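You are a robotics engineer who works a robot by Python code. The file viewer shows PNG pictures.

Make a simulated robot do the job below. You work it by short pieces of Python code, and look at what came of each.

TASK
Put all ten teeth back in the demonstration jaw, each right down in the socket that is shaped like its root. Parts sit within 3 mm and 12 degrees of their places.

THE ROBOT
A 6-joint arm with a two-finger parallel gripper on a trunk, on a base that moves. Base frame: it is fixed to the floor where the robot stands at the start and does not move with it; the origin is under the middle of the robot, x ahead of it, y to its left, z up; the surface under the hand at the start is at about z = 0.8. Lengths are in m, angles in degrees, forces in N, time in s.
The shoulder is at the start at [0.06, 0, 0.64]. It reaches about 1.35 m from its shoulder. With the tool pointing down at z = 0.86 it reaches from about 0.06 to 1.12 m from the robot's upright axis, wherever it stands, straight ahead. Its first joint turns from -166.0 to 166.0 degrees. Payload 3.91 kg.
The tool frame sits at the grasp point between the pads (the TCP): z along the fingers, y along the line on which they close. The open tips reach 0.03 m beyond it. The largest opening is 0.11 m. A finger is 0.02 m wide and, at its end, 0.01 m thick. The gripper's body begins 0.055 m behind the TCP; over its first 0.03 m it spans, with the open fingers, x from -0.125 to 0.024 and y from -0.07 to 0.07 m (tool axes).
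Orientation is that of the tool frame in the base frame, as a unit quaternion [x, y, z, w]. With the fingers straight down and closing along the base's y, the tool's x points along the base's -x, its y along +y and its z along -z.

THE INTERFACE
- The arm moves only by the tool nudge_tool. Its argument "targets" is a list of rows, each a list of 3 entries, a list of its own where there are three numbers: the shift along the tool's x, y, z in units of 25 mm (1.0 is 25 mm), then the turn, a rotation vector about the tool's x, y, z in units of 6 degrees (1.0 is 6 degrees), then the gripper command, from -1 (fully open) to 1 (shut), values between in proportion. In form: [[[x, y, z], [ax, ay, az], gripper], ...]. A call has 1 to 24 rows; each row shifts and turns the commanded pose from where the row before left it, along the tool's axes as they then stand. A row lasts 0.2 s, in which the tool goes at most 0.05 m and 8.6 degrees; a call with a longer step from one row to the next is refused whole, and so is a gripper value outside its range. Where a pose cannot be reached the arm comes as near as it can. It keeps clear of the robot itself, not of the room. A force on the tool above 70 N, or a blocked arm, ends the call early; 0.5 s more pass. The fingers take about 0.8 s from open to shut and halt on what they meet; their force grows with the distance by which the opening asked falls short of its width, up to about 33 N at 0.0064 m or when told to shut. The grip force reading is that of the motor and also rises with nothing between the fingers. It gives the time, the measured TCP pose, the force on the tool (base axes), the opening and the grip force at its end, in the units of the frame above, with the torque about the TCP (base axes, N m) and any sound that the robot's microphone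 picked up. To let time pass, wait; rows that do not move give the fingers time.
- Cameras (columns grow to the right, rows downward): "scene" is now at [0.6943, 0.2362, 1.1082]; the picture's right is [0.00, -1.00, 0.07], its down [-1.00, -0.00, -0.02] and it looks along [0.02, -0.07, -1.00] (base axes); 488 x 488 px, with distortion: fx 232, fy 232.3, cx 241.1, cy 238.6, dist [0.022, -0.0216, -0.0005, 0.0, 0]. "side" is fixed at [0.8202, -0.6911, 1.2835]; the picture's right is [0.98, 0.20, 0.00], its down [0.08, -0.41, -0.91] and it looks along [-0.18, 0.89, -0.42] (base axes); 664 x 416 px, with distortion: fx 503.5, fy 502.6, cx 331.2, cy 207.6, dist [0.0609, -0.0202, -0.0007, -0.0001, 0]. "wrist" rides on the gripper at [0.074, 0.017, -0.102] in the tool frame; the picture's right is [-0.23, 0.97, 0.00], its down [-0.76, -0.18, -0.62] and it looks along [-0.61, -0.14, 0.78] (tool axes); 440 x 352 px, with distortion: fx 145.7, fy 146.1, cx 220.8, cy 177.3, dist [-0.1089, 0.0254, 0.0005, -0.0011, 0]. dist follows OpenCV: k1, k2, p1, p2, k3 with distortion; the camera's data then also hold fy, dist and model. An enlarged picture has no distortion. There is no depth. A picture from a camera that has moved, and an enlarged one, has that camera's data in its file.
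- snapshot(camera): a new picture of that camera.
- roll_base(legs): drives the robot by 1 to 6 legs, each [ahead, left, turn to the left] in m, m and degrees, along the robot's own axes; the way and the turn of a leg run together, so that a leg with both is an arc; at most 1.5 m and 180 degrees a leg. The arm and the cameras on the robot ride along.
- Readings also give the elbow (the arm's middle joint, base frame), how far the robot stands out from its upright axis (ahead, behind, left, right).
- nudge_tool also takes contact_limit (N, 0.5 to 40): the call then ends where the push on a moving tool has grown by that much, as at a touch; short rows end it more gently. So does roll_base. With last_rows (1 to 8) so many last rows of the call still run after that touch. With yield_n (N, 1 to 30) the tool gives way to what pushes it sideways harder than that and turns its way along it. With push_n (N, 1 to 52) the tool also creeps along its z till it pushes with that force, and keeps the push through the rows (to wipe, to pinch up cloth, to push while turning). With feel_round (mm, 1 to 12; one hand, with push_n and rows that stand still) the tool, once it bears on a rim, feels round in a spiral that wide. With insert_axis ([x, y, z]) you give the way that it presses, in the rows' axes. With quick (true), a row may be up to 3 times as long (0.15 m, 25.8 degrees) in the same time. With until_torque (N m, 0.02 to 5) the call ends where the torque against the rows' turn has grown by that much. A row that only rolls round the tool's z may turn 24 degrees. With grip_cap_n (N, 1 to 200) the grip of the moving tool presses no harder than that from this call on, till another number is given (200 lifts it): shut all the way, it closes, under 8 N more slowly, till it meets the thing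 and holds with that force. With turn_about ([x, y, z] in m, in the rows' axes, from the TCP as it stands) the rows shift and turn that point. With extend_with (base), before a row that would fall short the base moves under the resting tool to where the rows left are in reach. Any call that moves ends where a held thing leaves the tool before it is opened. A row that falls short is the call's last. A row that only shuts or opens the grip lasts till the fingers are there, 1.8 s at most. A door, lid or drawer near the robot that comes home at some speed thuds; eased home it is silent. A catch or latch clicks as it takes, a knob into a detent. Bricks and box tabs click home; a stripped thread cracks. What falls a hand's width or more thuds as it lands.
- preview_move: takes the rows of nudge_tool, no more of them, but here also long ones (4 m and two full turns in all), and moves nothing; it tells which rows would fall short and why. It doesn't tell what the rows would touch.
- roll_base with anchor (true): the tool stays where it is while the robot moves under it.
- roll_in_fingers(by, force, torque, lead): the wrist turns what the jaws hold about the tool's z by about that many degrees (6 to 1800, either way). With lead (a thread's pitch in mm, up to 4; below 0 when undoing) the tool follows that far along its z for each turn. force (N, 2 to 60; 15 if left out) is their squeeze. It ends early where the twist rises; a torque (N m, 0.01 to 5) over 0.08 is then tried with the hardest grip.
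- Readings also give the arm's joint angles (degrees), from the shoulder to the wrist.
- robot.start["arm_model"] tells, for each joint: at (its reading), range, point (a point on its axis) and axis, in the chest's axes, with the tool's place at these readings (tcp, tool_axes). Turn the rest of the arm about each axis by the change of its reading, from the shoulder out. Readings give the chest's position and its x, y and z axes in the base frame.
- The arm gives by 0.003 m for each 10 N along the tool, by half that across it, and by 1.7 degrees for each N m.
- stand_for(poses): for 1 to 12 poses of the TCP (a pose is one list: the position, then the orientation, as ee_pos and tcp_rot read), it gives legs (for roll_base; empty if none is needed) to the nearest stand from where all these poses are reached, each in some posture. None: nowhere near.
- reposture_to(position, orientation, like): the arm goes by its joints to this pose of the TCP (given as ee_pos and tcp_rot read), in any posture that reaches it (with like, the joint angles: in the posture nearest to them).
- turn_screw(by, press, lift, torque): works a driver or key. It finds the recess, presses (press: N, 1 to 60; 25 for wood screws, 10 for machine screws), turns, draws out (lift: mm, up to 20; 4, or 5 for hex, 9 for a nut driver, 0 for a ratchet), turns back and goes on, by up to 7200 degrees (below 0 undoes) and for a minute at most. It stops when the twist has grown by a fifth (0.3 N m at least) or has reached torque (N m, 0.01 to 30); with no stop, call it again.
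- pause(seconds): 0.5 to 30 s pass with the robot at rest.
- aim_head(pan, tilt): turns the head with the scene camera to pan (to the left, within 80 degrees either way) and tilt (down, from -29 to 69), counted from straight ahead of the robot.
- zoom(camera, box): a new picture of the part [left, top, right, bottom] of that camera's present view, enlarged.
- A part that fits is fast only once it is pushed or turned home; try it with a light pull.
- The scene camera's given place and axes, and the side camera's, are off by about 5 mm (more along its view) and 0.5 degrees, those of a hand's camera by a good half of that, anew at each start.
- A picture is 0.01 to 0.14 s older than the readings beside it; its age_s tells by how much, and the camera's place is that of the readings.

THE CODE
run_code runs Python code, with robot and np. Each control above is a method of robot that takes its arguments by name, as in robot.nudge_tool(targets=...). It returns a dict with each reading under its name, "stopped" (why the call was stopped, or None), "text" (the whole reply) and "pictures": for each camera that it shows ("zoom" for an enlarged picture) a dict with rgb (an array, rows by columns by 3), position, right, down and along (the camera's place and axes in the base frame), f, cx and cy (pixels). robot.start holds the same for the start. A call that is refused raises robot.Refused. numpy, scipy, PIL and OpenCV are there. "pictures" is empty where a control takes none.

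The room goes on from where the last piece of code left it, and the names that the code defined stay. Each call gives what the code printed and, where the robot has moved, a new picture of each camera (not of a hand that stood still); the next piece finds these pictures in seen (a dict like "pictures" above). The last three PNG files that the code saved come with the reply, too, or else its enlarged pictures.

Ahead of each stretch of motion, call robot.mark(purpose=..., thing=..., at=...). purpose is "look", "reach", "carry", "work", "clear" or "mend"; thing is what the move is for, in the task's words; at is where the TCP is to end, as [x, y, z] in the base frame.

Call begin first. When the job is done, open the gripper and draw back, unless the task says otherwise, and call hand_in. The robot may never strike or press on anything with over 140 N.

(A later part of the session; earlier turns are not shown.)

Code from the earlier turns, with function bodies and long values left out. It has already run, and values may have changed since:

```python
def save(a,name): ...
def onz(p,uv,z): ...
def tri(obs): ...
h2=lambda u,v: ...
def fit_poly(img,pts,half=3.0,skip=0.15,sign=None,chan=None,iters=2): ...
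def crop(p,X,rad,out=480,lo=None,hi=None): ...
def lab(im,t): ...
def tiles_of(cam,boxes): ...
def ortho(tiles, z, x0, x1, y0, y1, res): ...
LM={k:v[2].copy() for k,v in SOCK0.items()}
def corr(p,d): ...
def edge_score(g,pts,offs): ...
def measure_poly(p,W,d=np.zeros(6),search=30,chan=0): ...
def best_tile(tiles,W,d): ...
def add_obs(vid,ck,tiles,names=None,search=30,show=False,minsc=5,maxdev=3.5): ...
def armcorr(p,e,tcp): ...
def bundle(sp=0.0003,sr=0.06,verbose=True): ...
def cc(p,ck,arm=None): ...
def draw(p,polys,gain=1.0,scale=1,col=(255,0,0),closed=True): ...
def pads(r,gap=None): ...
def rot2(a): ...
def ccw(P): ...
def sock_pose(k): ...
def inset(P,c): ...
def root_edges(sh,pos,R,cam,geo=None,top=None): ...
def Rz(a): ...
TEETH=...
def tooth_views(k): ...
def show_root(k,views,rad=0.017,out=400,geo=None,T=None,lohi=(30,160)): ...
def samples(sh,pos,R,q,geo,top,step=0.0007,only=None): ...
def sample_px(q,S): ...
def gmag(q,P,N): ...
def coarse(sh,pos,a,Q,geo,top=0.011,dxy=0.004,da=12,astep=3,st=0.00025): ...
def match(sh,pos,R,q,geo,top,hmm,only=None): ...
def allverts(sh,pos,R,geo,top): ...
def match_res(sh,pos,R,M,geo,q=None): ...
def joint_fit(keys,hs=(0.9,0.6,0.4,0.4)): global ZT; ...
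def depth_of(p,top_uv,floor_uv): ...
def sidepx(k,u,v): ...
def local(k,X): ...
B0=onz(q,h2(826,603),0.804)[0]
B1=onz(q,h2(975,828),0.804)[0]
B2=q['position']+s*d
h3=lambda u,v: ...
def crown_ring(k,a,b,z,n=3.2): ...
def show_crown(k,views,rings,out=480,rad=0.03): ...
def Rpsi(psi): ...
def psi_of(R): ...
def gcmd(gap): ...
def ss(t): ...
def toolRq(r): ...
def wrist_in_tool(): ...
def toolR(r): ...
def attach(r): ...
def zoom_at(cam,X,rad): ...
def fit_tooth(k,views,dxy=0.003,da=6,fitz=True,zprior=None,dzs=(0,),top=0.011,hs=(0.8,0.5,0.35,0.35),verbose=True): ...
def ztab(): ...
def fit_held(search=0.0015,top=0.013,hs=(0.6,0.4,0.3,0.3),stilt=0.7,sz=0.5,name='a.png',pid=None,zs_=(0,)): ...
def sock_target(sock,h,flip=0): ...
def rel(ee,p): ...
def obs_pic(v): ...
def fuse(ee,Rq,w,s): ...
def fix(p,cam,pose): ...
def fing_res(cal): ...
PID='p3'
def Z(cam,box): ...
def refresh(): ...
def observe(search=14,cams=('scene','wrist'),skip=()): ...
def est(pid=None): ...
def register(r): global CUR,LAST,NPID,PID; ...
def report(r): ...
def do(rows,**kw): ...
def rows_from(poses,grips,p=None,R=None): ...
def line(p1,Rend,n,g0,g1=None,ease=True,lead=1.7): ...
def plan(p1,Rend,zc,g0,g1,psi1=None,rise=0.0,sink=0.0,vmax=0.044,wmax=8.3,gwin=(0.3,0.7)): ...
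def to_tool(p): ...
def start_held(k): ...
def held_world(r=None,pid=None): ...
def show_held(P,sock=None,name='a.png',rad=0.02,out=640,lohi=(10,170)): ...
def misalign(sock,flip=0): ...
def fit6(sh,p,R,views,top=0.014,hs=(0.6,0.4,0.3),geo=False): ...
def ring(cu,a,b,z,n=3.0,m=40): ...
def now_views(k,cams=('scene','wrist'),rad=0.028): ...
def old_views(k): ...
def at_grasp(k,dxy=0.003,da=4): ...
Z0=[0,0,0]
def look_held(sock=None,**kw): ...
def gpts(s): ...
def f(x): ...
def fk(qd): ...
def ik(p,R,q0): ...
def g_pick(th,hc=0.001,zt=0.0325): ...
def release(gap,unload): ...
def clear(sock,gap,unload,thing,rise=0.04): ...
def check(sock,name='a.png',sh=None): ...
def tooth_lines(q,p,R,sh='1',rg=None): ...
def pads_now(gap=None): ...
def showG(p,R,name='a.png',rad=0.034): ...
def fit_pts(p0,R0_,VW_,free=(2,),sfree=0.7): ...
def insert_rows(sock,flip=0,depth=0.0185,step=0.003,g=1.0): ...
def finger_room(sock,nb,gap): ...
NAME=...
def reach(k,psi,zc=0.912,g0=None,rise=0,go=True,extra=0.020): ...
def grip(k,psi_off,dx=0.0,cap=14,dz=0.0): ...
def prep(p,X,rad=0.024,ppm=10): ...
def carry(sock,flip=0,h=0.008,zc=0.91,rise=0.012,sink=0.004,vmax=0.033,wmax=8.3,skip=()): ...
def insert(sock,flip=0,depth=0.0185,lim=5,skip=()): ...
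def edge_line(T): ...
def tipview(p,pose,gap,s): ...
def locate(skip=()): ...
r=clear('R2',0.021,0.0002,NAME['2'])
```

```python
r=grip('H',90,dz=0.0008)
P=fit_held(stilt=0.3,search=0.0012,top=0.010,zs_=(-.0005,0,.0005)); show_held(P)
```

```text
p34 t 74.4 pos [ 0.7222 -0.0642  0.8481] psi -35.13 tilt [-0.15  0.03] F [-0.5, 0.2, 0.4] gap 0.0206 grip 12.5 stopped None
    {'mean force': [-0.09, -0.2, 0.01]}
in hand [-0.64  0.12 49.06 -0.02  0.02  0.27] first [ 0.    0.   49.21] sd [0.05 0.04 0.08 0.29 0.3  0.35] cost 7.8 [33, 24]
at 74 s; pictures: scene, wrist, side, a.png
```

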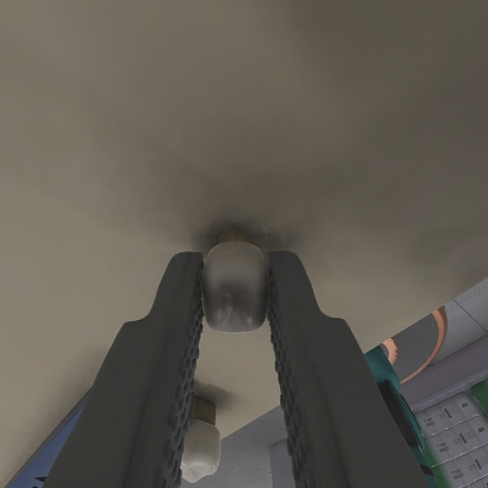

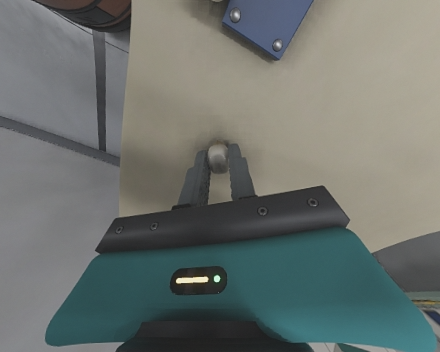

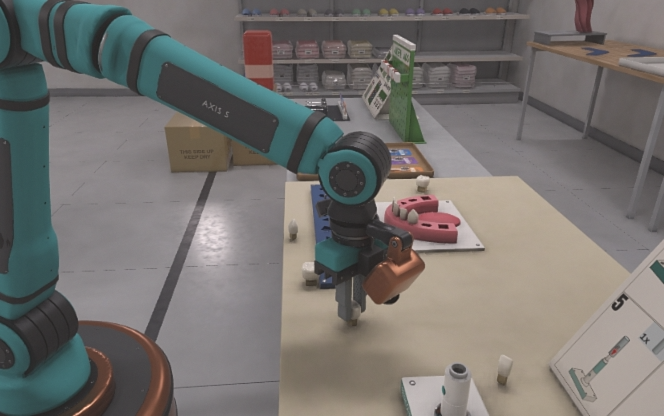

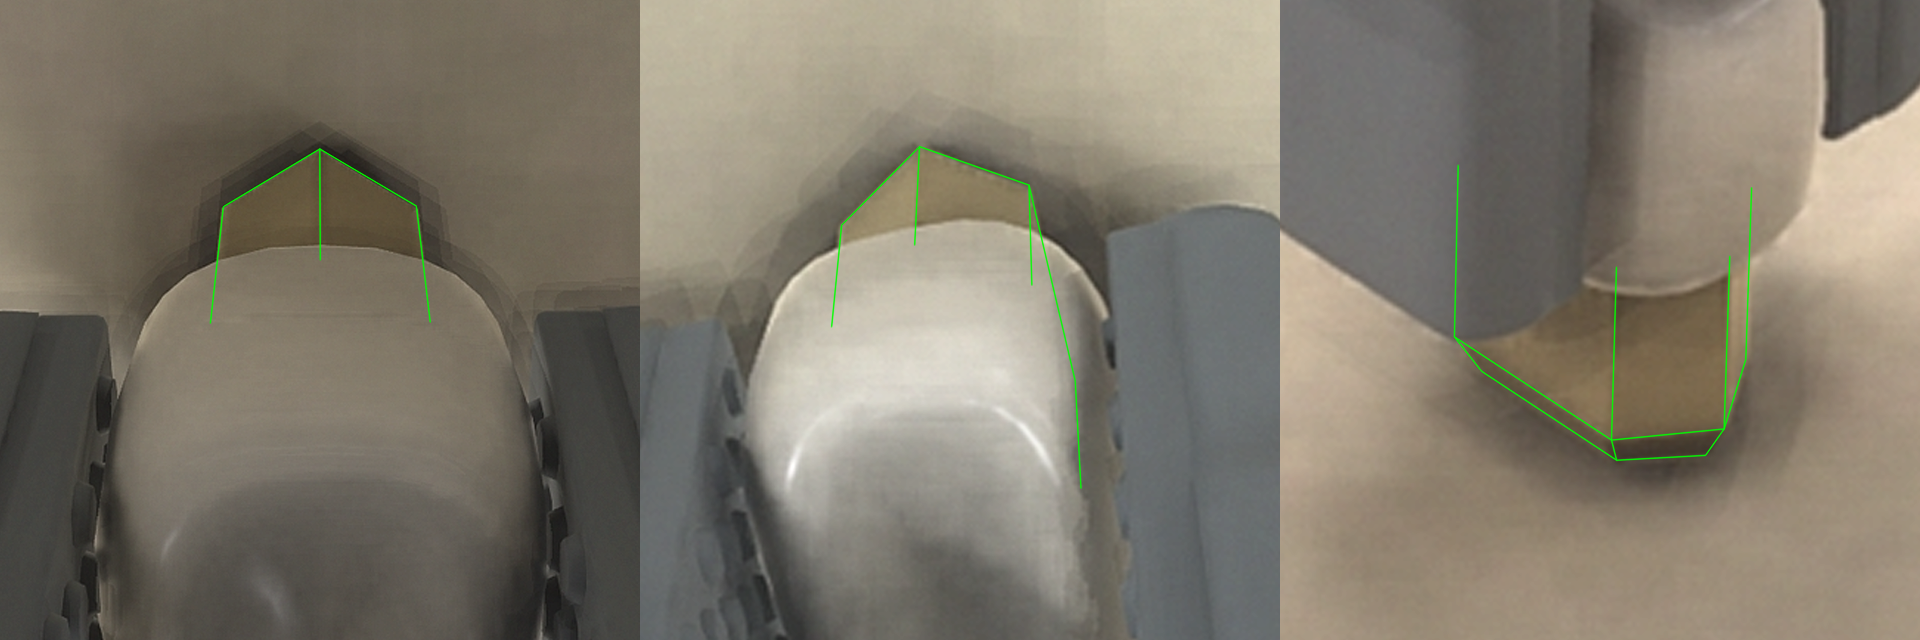

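```python
r=carry('R4',flip=180,h=0.008,zc=0.918,rise=0.012,sink=0.012)
```

```text
14 rows; aim [0.8218 0.2324 0.8902] -6.53 [ 0.05 -0.03]
p35 t 78.5 pos [0.8224 0.2296 0.8912] psi -6.85 tilt [0.14 0.12] F [-0.6, 0.2, -0.1] gap 0.0207 grip 12.6 stopped None
scene [('L4', [-5.6, -4.9]), ('L3', [-4.6, -3.7]), ('R5', [-3.7, -2.6])]
wrist [('L5', [0.8, 0.3]), ('L4', [1.3, 0.9]), ('L3', [1.8, 1.4]), ('L2', [2.3, 1.6]), ('b8', [6.2, 2.3]), ('b9', [6.9, 1.6])]
pose fix [-0.37 -0.57  0.48  0.02  0.   -0.02] rms 0.35 [0.8221 0.2291 0.8917]
root - socket: world [ 0.31 -3.22  9.55] tool [-0.71 -3.13 -9.56] turn [ 0.17 -0.09 -0.34]
at 79 s; pictures: scene, wrist, side, a.png
```

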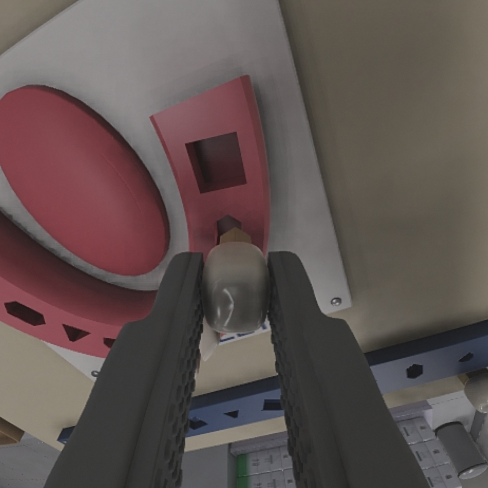

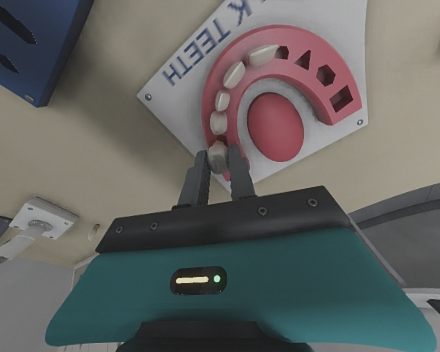

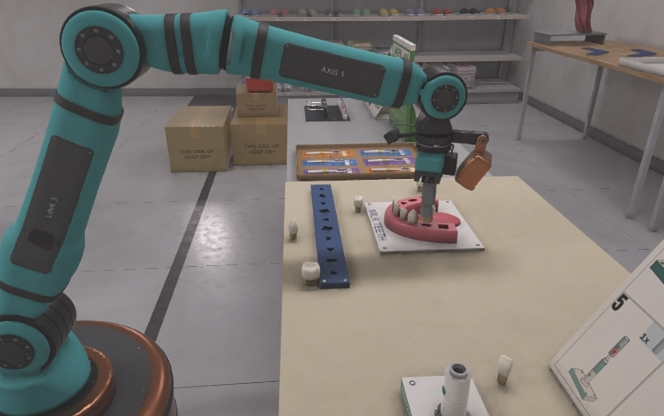

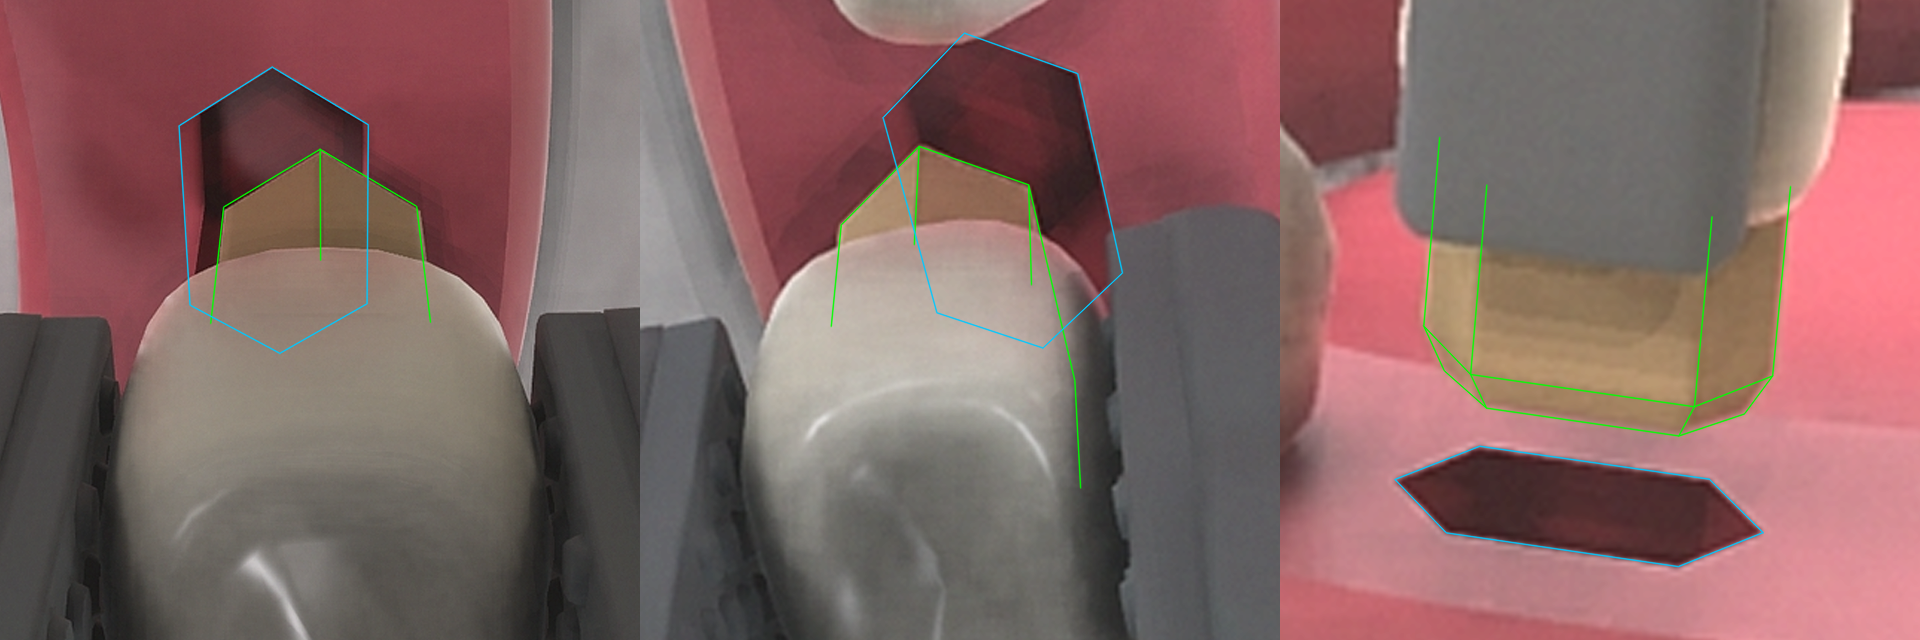

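```python
def insert_rows(sock,flip=0,depth=0.0185,step=0.003,g=1.0,gain=0.87):
    X,_=held_world(); h=X[2]-LM[sock][0,2]; c,a,_=sock_pose(sock)
    tp,Rw=sock_target(sock,0,flip); tp=tp+np.r_[(1-gain)*(X[:2]-c),0]; hs=[max(h-0.002,min(h,0.003))]
    n=int(np.ceil((hs[0]+depth)/step)); hs+=list(np.linspace(hs[0],-depth,n+1)[1:])
    return rows_from([(tp+[0,0,x],Rw) for x in hs],[g]*len(hs))+[[Z0,Z0,g]]*2,tp-[0,0,0.016]
r=insert('R4',flip=180)
```

```text
p36 t 81.3 pos [0.8213 0.233  0.8664] psi -6.28 tilt [ 0.1  -0.45] F [1.2, -1.4, 1.1] gap 0.0207 grip 12.0 stopped stopped in row 11: the force on the tool changed by as much as was asked; the commanded pose now lies on the row's line, as far along as the tool got
    {'stopped in row 11': "the force on the tool changed by as much as was asked; the commanded pose now lies on the row's line, as far along as the tool got"}
scene [('L3', [-1.8, 4.4]), ('R5', [-1.3, 2.1])]
wrist [('L5', [0.5, -0.6]), ('L4', [0.5, -0.9]), ('L3', [0.1, -1.1]), ('L2', [-0.4, -0.7])]
drop wrist L2 2.2
pose fix [ 0.21  0.07 -0.2   0.01  0.03  0.01] rms 0.85 [0.8215 0.2331 0.8662]
root - socket: world [ -0.3    0.31 -16.  ] tool [ 0.36  0.4  16.  ] turn [-0.42 -0.02  0.27]
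at 81 s; pictures: scene, wrist, side, a.png
```

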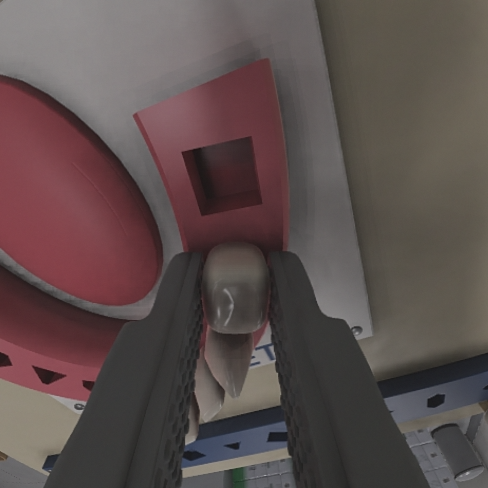

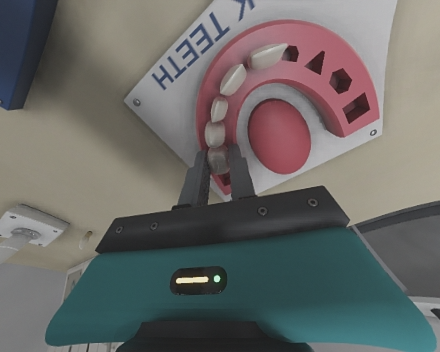

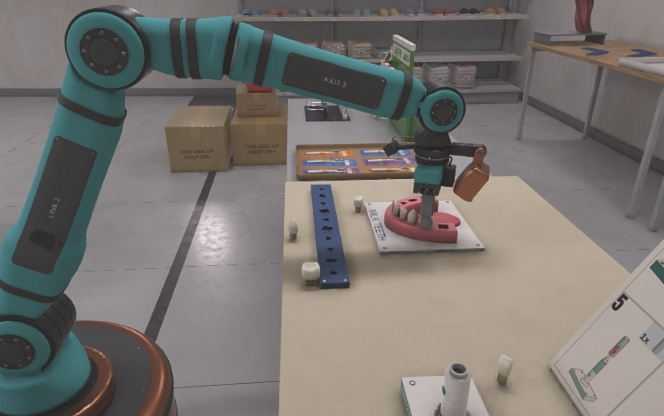

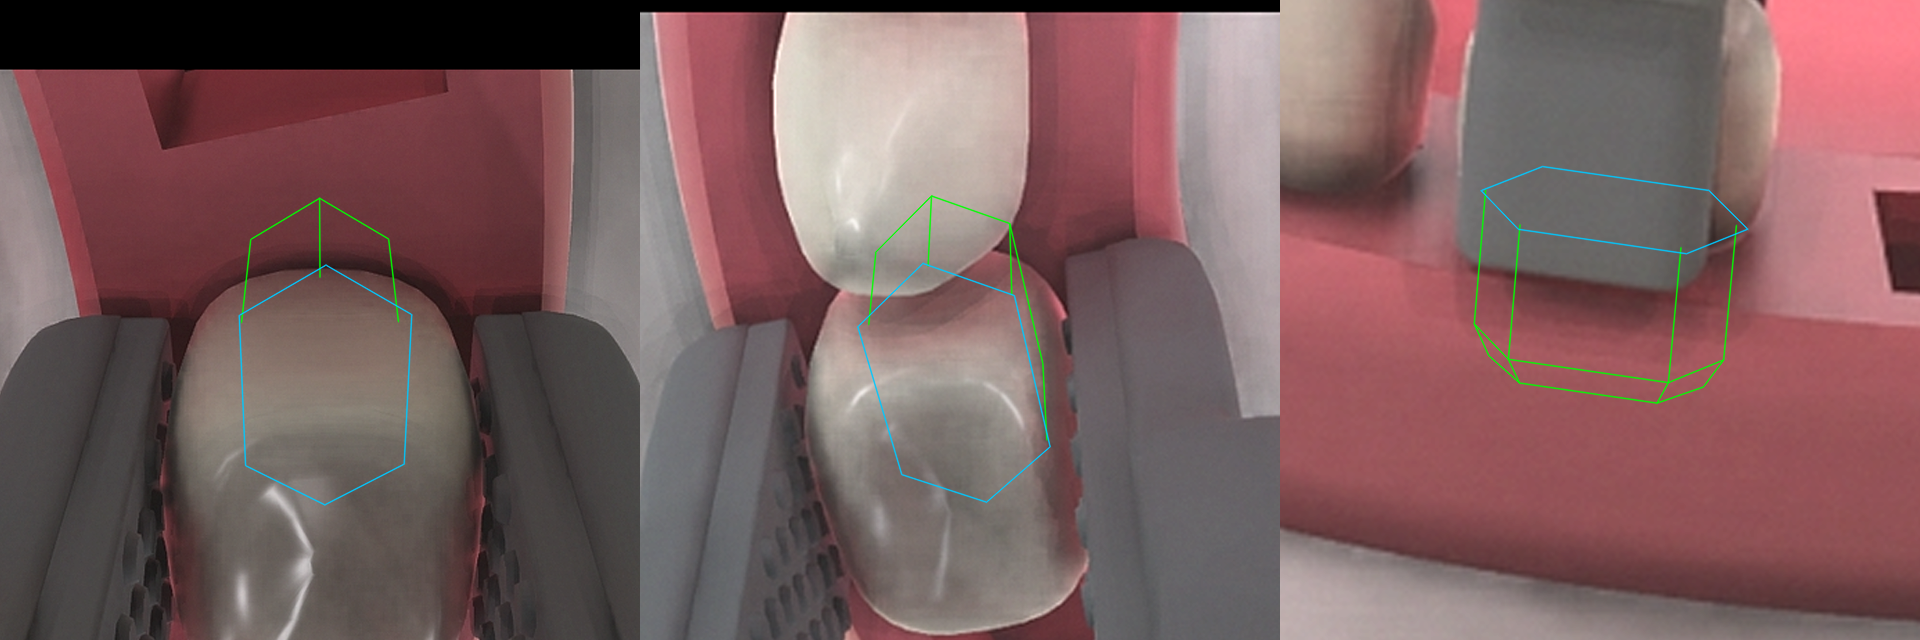

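```python
r=clear('R4',0.030,0.0002,NAME['4'])
check('R4','b.png')
if r['stopped'] is None: _=reach('F',TEETH['F']['a'])
```

```text
p37 t 83.1 pos [0.8224 0.2331 0.9051] psi -6.27 tilt [ 0.03 -0.48] F [-0.4, -0.1, 0.8] gap 0.0298 grip 0.1 stopped None
scene [('L4', [-5.2, -3.2]), ('L3', [-4.0, -2.5]), ('R5', [-2.9, -3.3]), ('b3', [-1.7, -0.1]), ('b4', [-2.1, -0.5]), ('b5', [-0.4, 0.0])]
wrist [('L5', [0.5, 1.8]), ('L4', [0.9, 2.3]), ('L3', [1.1, 2.7]), ('L2', [1.5, 2.9]), ('b8', [5.4, 3.5]), ('b9', [6.3, 2.8])]
pose fix [-0.5  -0.28  0.25 -0.01  0.   -0.01] rms 0.42 [0.8219 0.2328 0.9054]
12 rows; end joints [ -3.    1.   -0.  112.9   0.   66.1 -11.5] lowest camera point [0.935 0.938 0.939 0.939 0.939 0.939 0.939 0.933 0.917 0.898 0.882 0.875]
p38 t 86.5 pos [0.6341 0.0298 0.8479] psi 14.61 tilt [-0.01 -0.12] F [-0.4, 0.1, -0.8] gap 0.0519 grip 0.1 stopped None
aim [0.6351 0.0302 0.8477]
F moved [ 0.08  0.01 -0.74] -0.02 -> [635.15  30.23 798.19  14.49] sd [0.02 0.02 0.04 0.15] cost 34.3 [37, 36]
root in tool [-1.13  0.22 49.76] turn [ 0.    0.   -0.12]
at 87 s; pictures: scene, wrist, side, b.png, a.png
```

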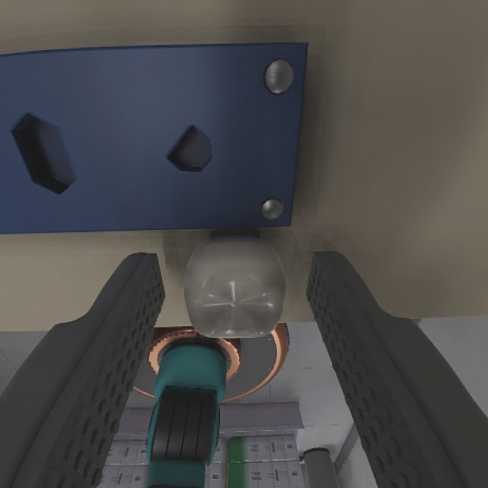

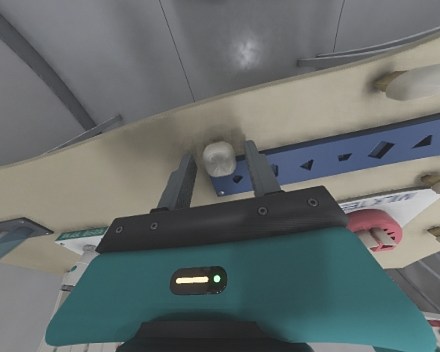

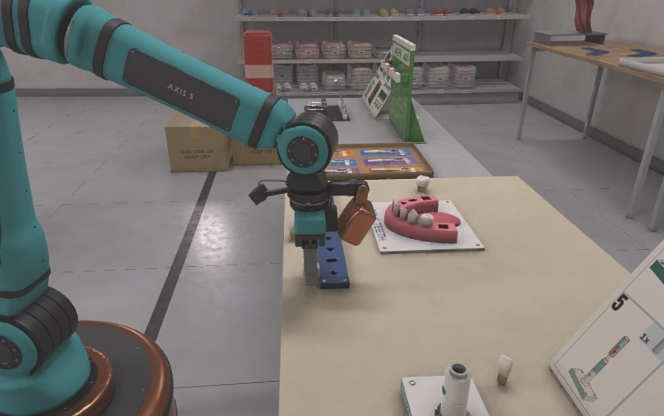

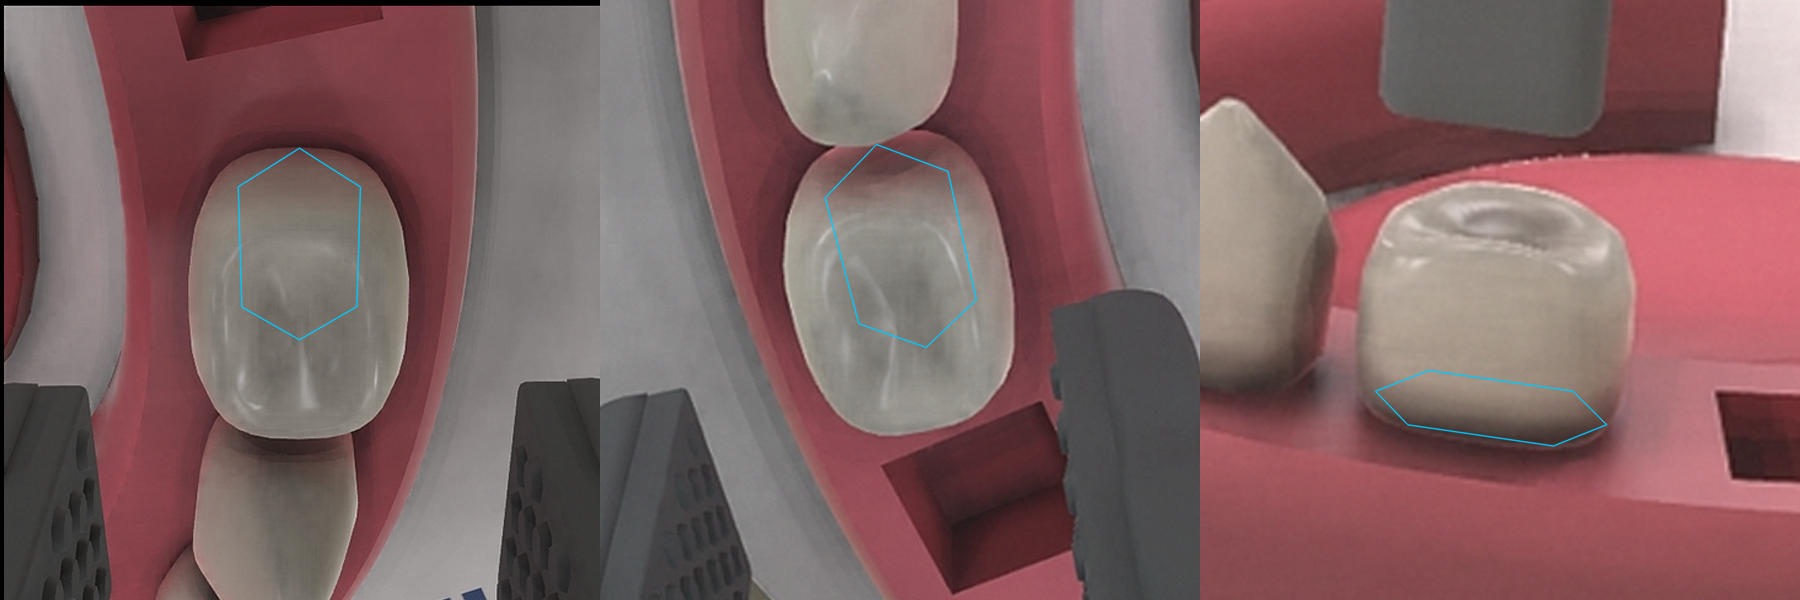

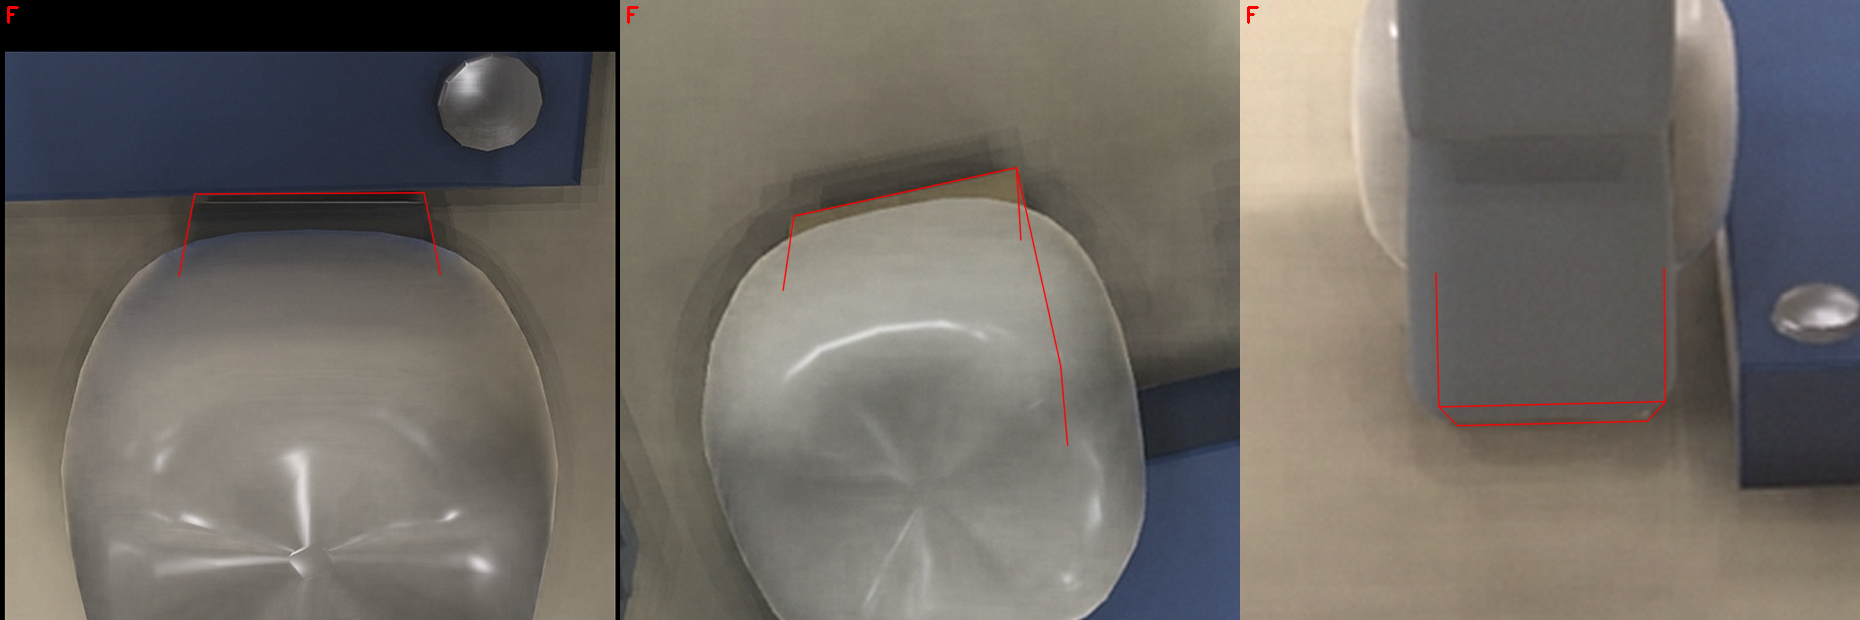

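```python
T=TEETH['F']; t_,R_=est(); T['p']=t_+R_@np.array([-0.00065,0.00022,0.049])
r=grip('F',0)
if r['grasp_force']>8 and r['finger_gap']>0.028:
    r=carry('R5',flip=90,h=0.008,zc=0.918,rise=0.02,sink=0.012)
    if r['stopped'] is None:
        P=fit_held(stilt=0.3,search=0.0012,top=0.010,zs_=(-.0005,0,.0005)); show_held(P,'R5'); misalign('R5',90)
```

```text
p39 t 88.3 pos [0.6351 0.0314 0.8474] psi 14.68 tilt [-0.06 -0.07] F [0.1, 0.5, -0.7] gap 0.0308 grip 12.3 stopped None
    {'mean force': [0.04, -0.03, -0.21]}
14 rows; aim [0.8548 0.2322 0.8901] 5.56 [-0.02 -0.12]
p40 t 91.7 pos [0.8551 0.2303 0.8915] psi 5.37 tilt [-0.04 -0.18] F [1.4, 0.9, -0.3] gap 0.0308 grip 11.9 stopped None
scene [('L3', [0.1, -1.4])]
wrist [('L5', [-1.9, 1.5]), ('L4', [-1.9, 2.3]), ('L3', [-1.7, 2.5]), ('L2', [-1.5, 2.6])]
pose fix [-0.27  0.08  0.16  0.    0.01 -0.01] rms 0.4 [0.8549 0.2303 0.8916]
root - socket: world [ 0.   -1.95  9.53] tool [ 0.19 -1.97 -9.53] turn [-0.06  0.02 -0.2 ]
in hand [ 0.25 -0.04 48.62 -0.04  0.06  0.58] first [-0.65  0.   49.  ] sd [0.04 0.05 0.04 0.25 0.29 0.18] cost 13.2 [66, 38]
root - socket: world [-0.89 -2.08  9.91] tool [ 1.09 -2.01 -9.9 ] turn [-0.02  0.08 -0.78]
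at 92 s; pictures: scene, wrist, side, a.png
```

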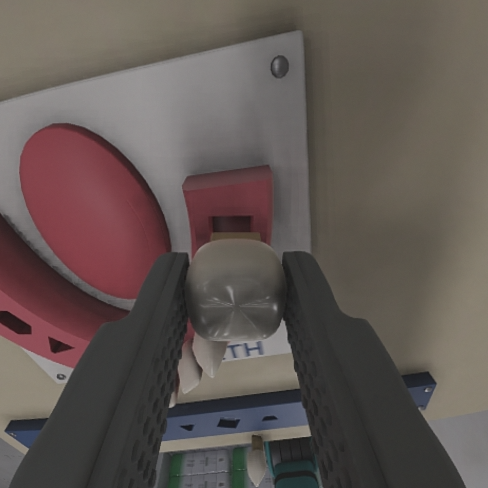

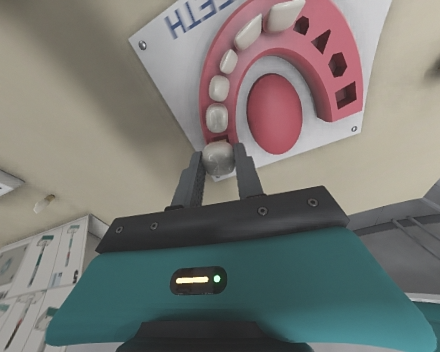

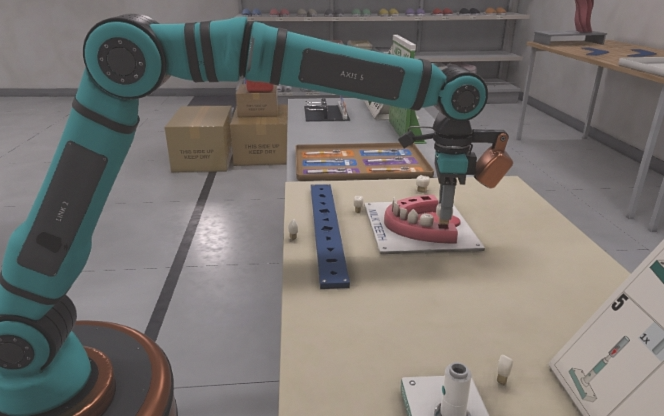

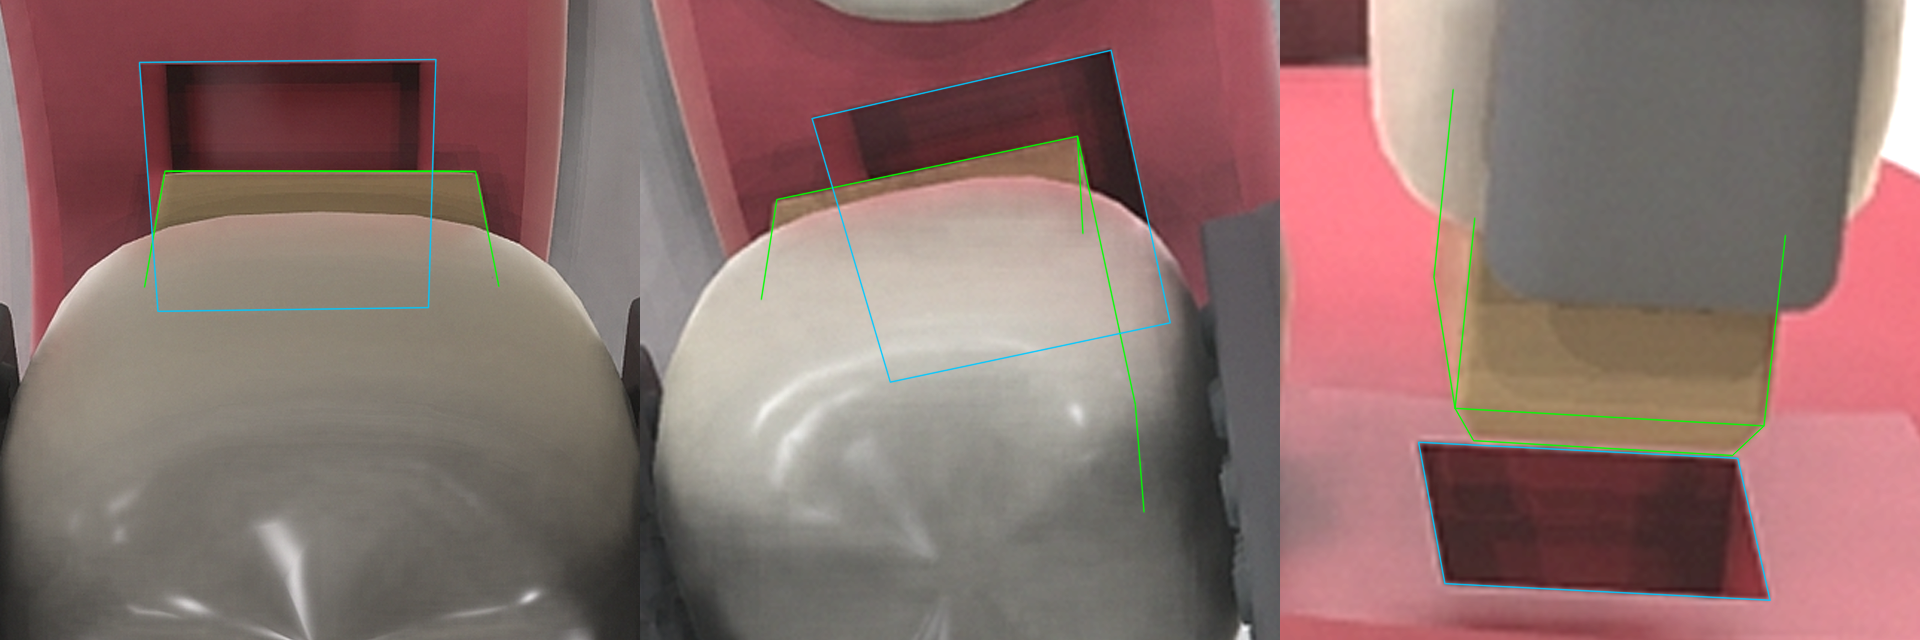

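```python
r=insert('R5',flip=90)
```

```text
p41 t 94.2 pos [0.8555 0.2333 0.865 ] psi 5.9 tilt [ 0.45 -0.09] F [0.8, 0.3, 3.2] gap 0.0308 grip 12.5 stopped None
    {'mean force': [0.55, 0.46, 1.53]}
scene []
wrist [('L5', [0.7, -0.8]), ('L4', [0.9, 0.2]), ('L3', [0.9, 1.0])]
pose fix [-0.15 -0.73  0.63  0.01 -0.   -0.03] rms 0.35 [0.8554 0.2326 0.8657]
root - socket: world [  0.08   0.26 -16.07] tool [ 0.02  0.28 16.07] turn [ 0.07 -0.42 -0.28]
at 94 s; pictures: scene, wrist, side, a.png
```

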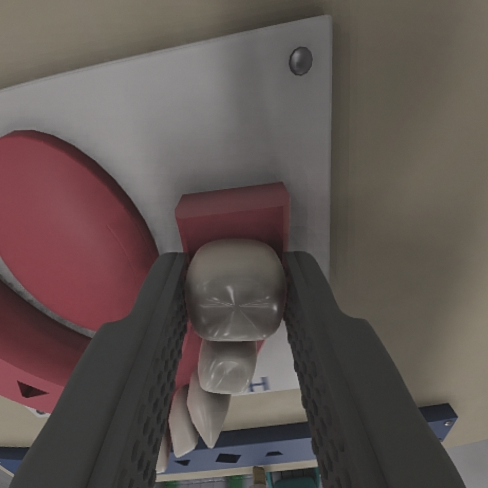

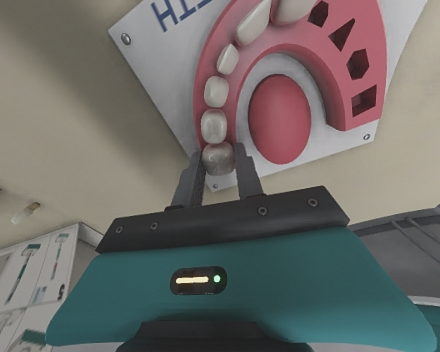

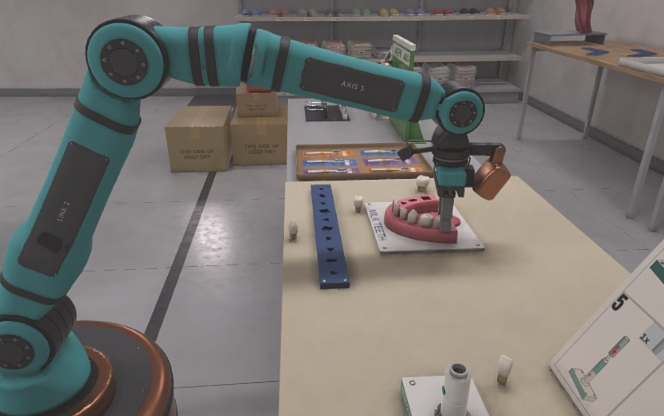

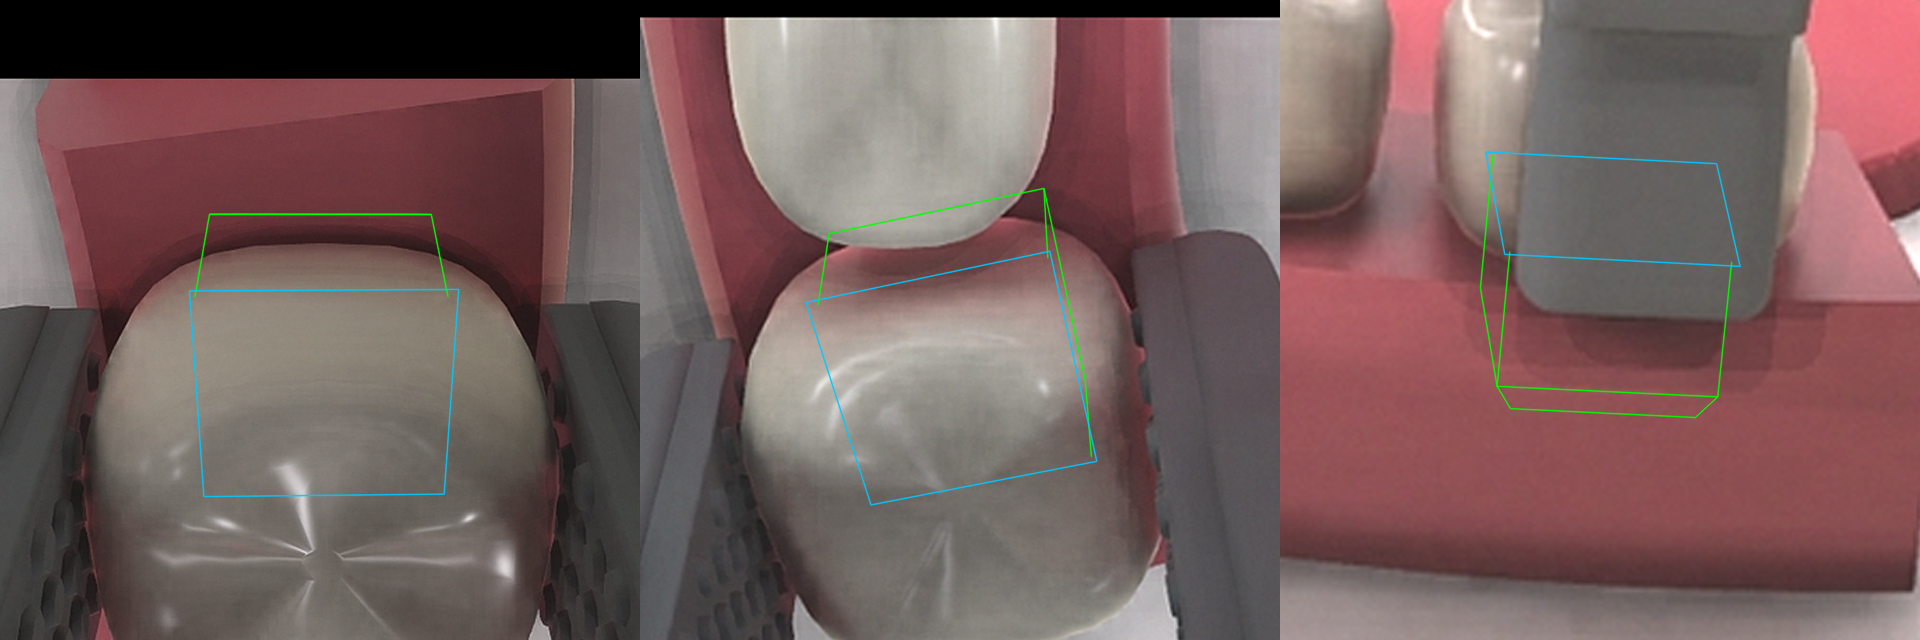

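```python
r=clear('R5',0.040,0.0015,NAME['5'])
check('R5','b.png')
rows,poses=reach('J',TEETH['J']['a']-90,go=False)
eB=(B1-B0)/np.linalg.norm(B1-B0); sB=(B2-B0)/np.linalg.norm(B2-B0); nB=np.cross(eB,sB); nB*=np.sign(nB[2])
HB=np.array([[x,y,z] for x,z in[(-.115,-.09),(-.087,-.027),(-.105,-.16)] for y in(-.04,.04)]+[[x,y,-.05] for x in(-.05,.025) for y in(-.07,.07)]+[[.09,.017,-.098]]+[[x,y,.03] for x in(-.011,.011) for y in(-.03,.03)])
def clearances(poses):
    for p,R in poses:
        W=p+HB@R.T; d=(W-B0)@nB
        ds=np.hypot(np.maximum(np.hypot(W[:,0]-0.868,W[:,1]+0.24)-0.018,0),np.maximum(W[:,2]-0.897,0))
        print(np.round(p,3),round(psi_of(R)),'board',round(d.min(),3),d.argmin(),'stand',round(ds.min(),3))
clearances(poses)
```

```text
p42 t 96.4 pos [0.8557 0.2331 0.9062] psi 5.83 tilt [ 0.37 -0.2 ] F [0.2, 0.5, 0.3] gap 0.0396 grip 0.1 stopped None
scene [('L4', [-7.7, 0.2]), ('b5', [-1.2, 3.8]), ('b6', [-0.5, 3.9]), ('b7', [1.2, 4.9])]
wrist [('L5', [1.4, 2.2]), ('L4', [1.8, 2.6]), ('L3', [2.0, 2.5]), ('L2', [2.1, 2.3])]
pose fix [-0.35 -0.33 -0.34  0.05 -0.01  0.02] rms 0.45 [0.8554 0.2327 0.9059]
14 rows; end joints [ 9.4 30.7 -0.  71.9  0.  77.5 19.4] lowest camera point [0.936 0.939 0.939 0.939 0.939 0.939 0.939 0.939 0.939 0.935 0.92  0.9   0.882 0.875]
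[0.858 0.222 0.908] 5 board 0.027 3 stand 0.379
[0.864 0.191 0.911] 2 board 0.029 3 stand 0.35
[0.873 0.149 0.912] -2 board 0.031 3 stand 0.31
[0.882 0.107 0.912] -6 board 0.034 3 stand 0.268
[0.89  0.065 0.912] -10 board 0.036 3 stand 0.227
[0.899 0.023 0.912] -13 board 0.039 3 stand 0.188
[ 0.908 -0.019  0.912] -17 board 0.042 3 stand 0.151
[ 0.917 -0.062  0.912] -21 board 0.046 3 stand 0.12
[ 0.926 -0.104  0.912] -25 board 0.05 3 stand 0.092
[ 0.932 -0.135  0.908] -28 board 0.051 3 stand 0.072
[ 0.934 -0.145  0.893] -29 board 0.045 3 stand 0.055
[ 0.934 -0.145  0.873] -29 board 0.035 3 stand 0.039
[ 0.934 -0.145  0.855] -29 board 0.026 3 stand 0.03
[ 0.934 -0.145  0.848] -29 board 0.023 3 stand 0.029
at 96 s; pictures: scene, wrist, side, b.png
```

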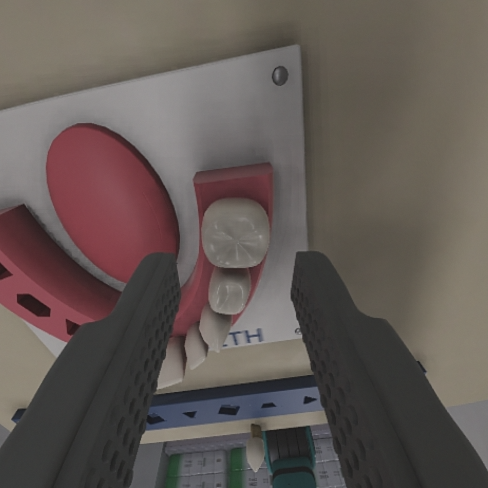

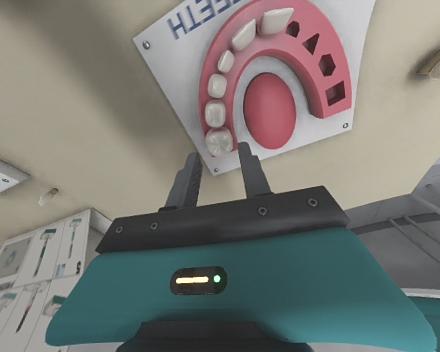

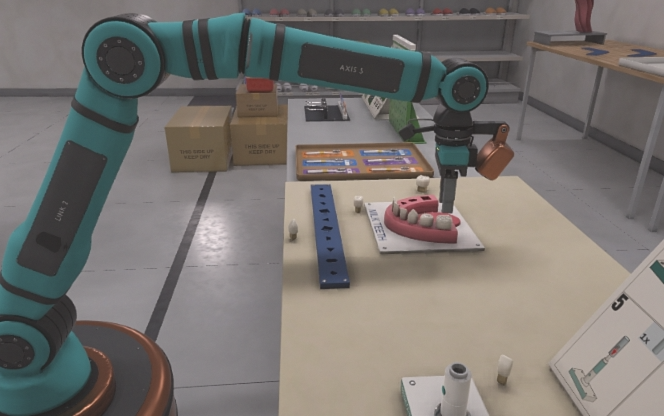

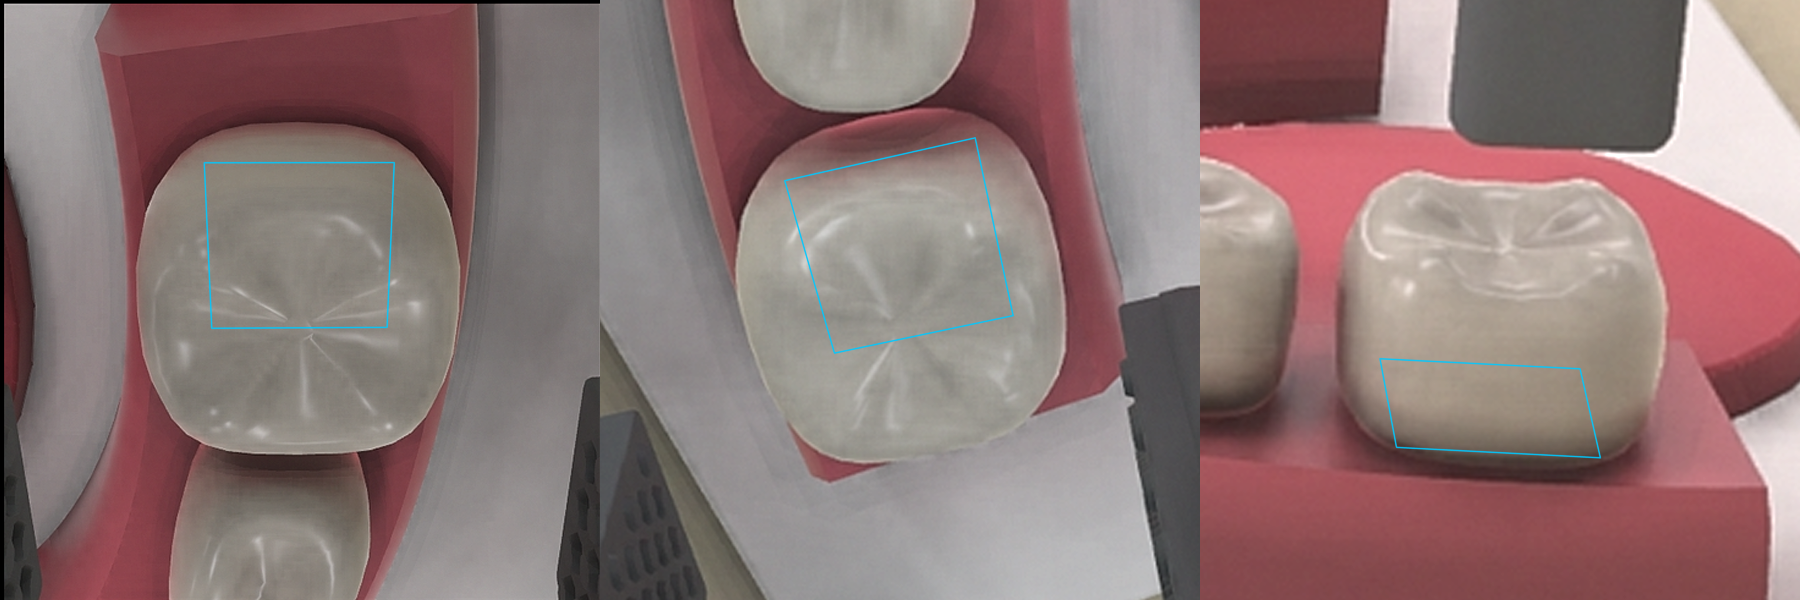

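```python
w=cc(Z('wrist',[0,160,130,264]),'wrist',PID)
save(draw(w,[np.array([B0+eB*0.15,B0,B0+sB*0.2])],1.3,2,closed=False),'a.png')
```

```text
at 96 s; pictures: a.png
```

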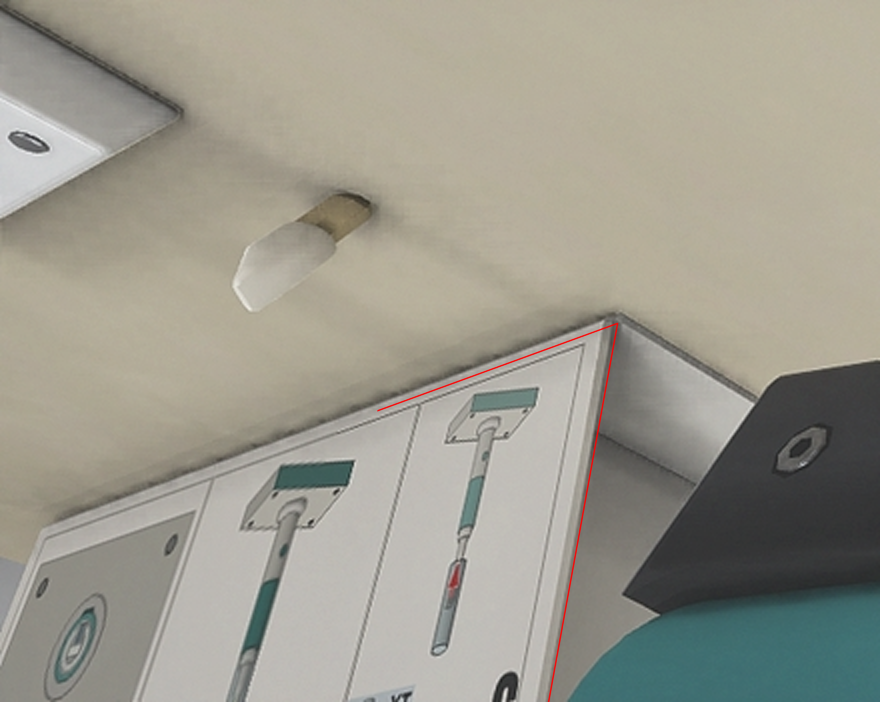

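```python
_=reach('J',TEETH['J']['a']-90)
T=TEETH['J']
zs=cc(zoom_at('scene',T['p']+[0,0,.036],0.018),'scene',PID); zw=cc(zoom_at('wrist',T['p']+[0,0,.036],0.018),'wrist',PID)
def edge_line(T): return [T['p']+Rz(T['a'])@np.array([0.0024,s*0.0075,0.041]) for s in(-1,1)]
save(np.hstack([draw(crop(p,T['p']+[0,0,.04],0.014,500,20,170),[np.array(edge_line(T))],closed=False) for p in(zs,zw)]),'b.png')
```

```text
14 rows; end joints [ 9.4 30.7 -0.  71.9  0.  77.5 19.4] lowest camera point [0.936 0.939 0.939 0.939 0.939 0.939 0.939 0.939 0.939 0.935 0.92  0.9   0.882 0.875]
p43 t 100.5 pos [ 0.9361 -0.1425  0.8466] psi -28.56 tilt [0.07 0.26] F [0.1, -0.2, 0.4] gap 0.0324 grip 0.1 stopped None
aim [ 0.9343 -0.1448  0.8479]
J moved [ 0.13  0.21 -0.21] -2.26 -> [ 934.39 -144.61  798.93   58.97] sd [0.02 0.02 0.05 0.35] cost 53.1 [57, 31]
root in tool [ 0.47 -2.85 47.67] turn [ 0.    0.   87.53]
at 101 s; pictures: scene, wrist, side, a.png, b.png
```

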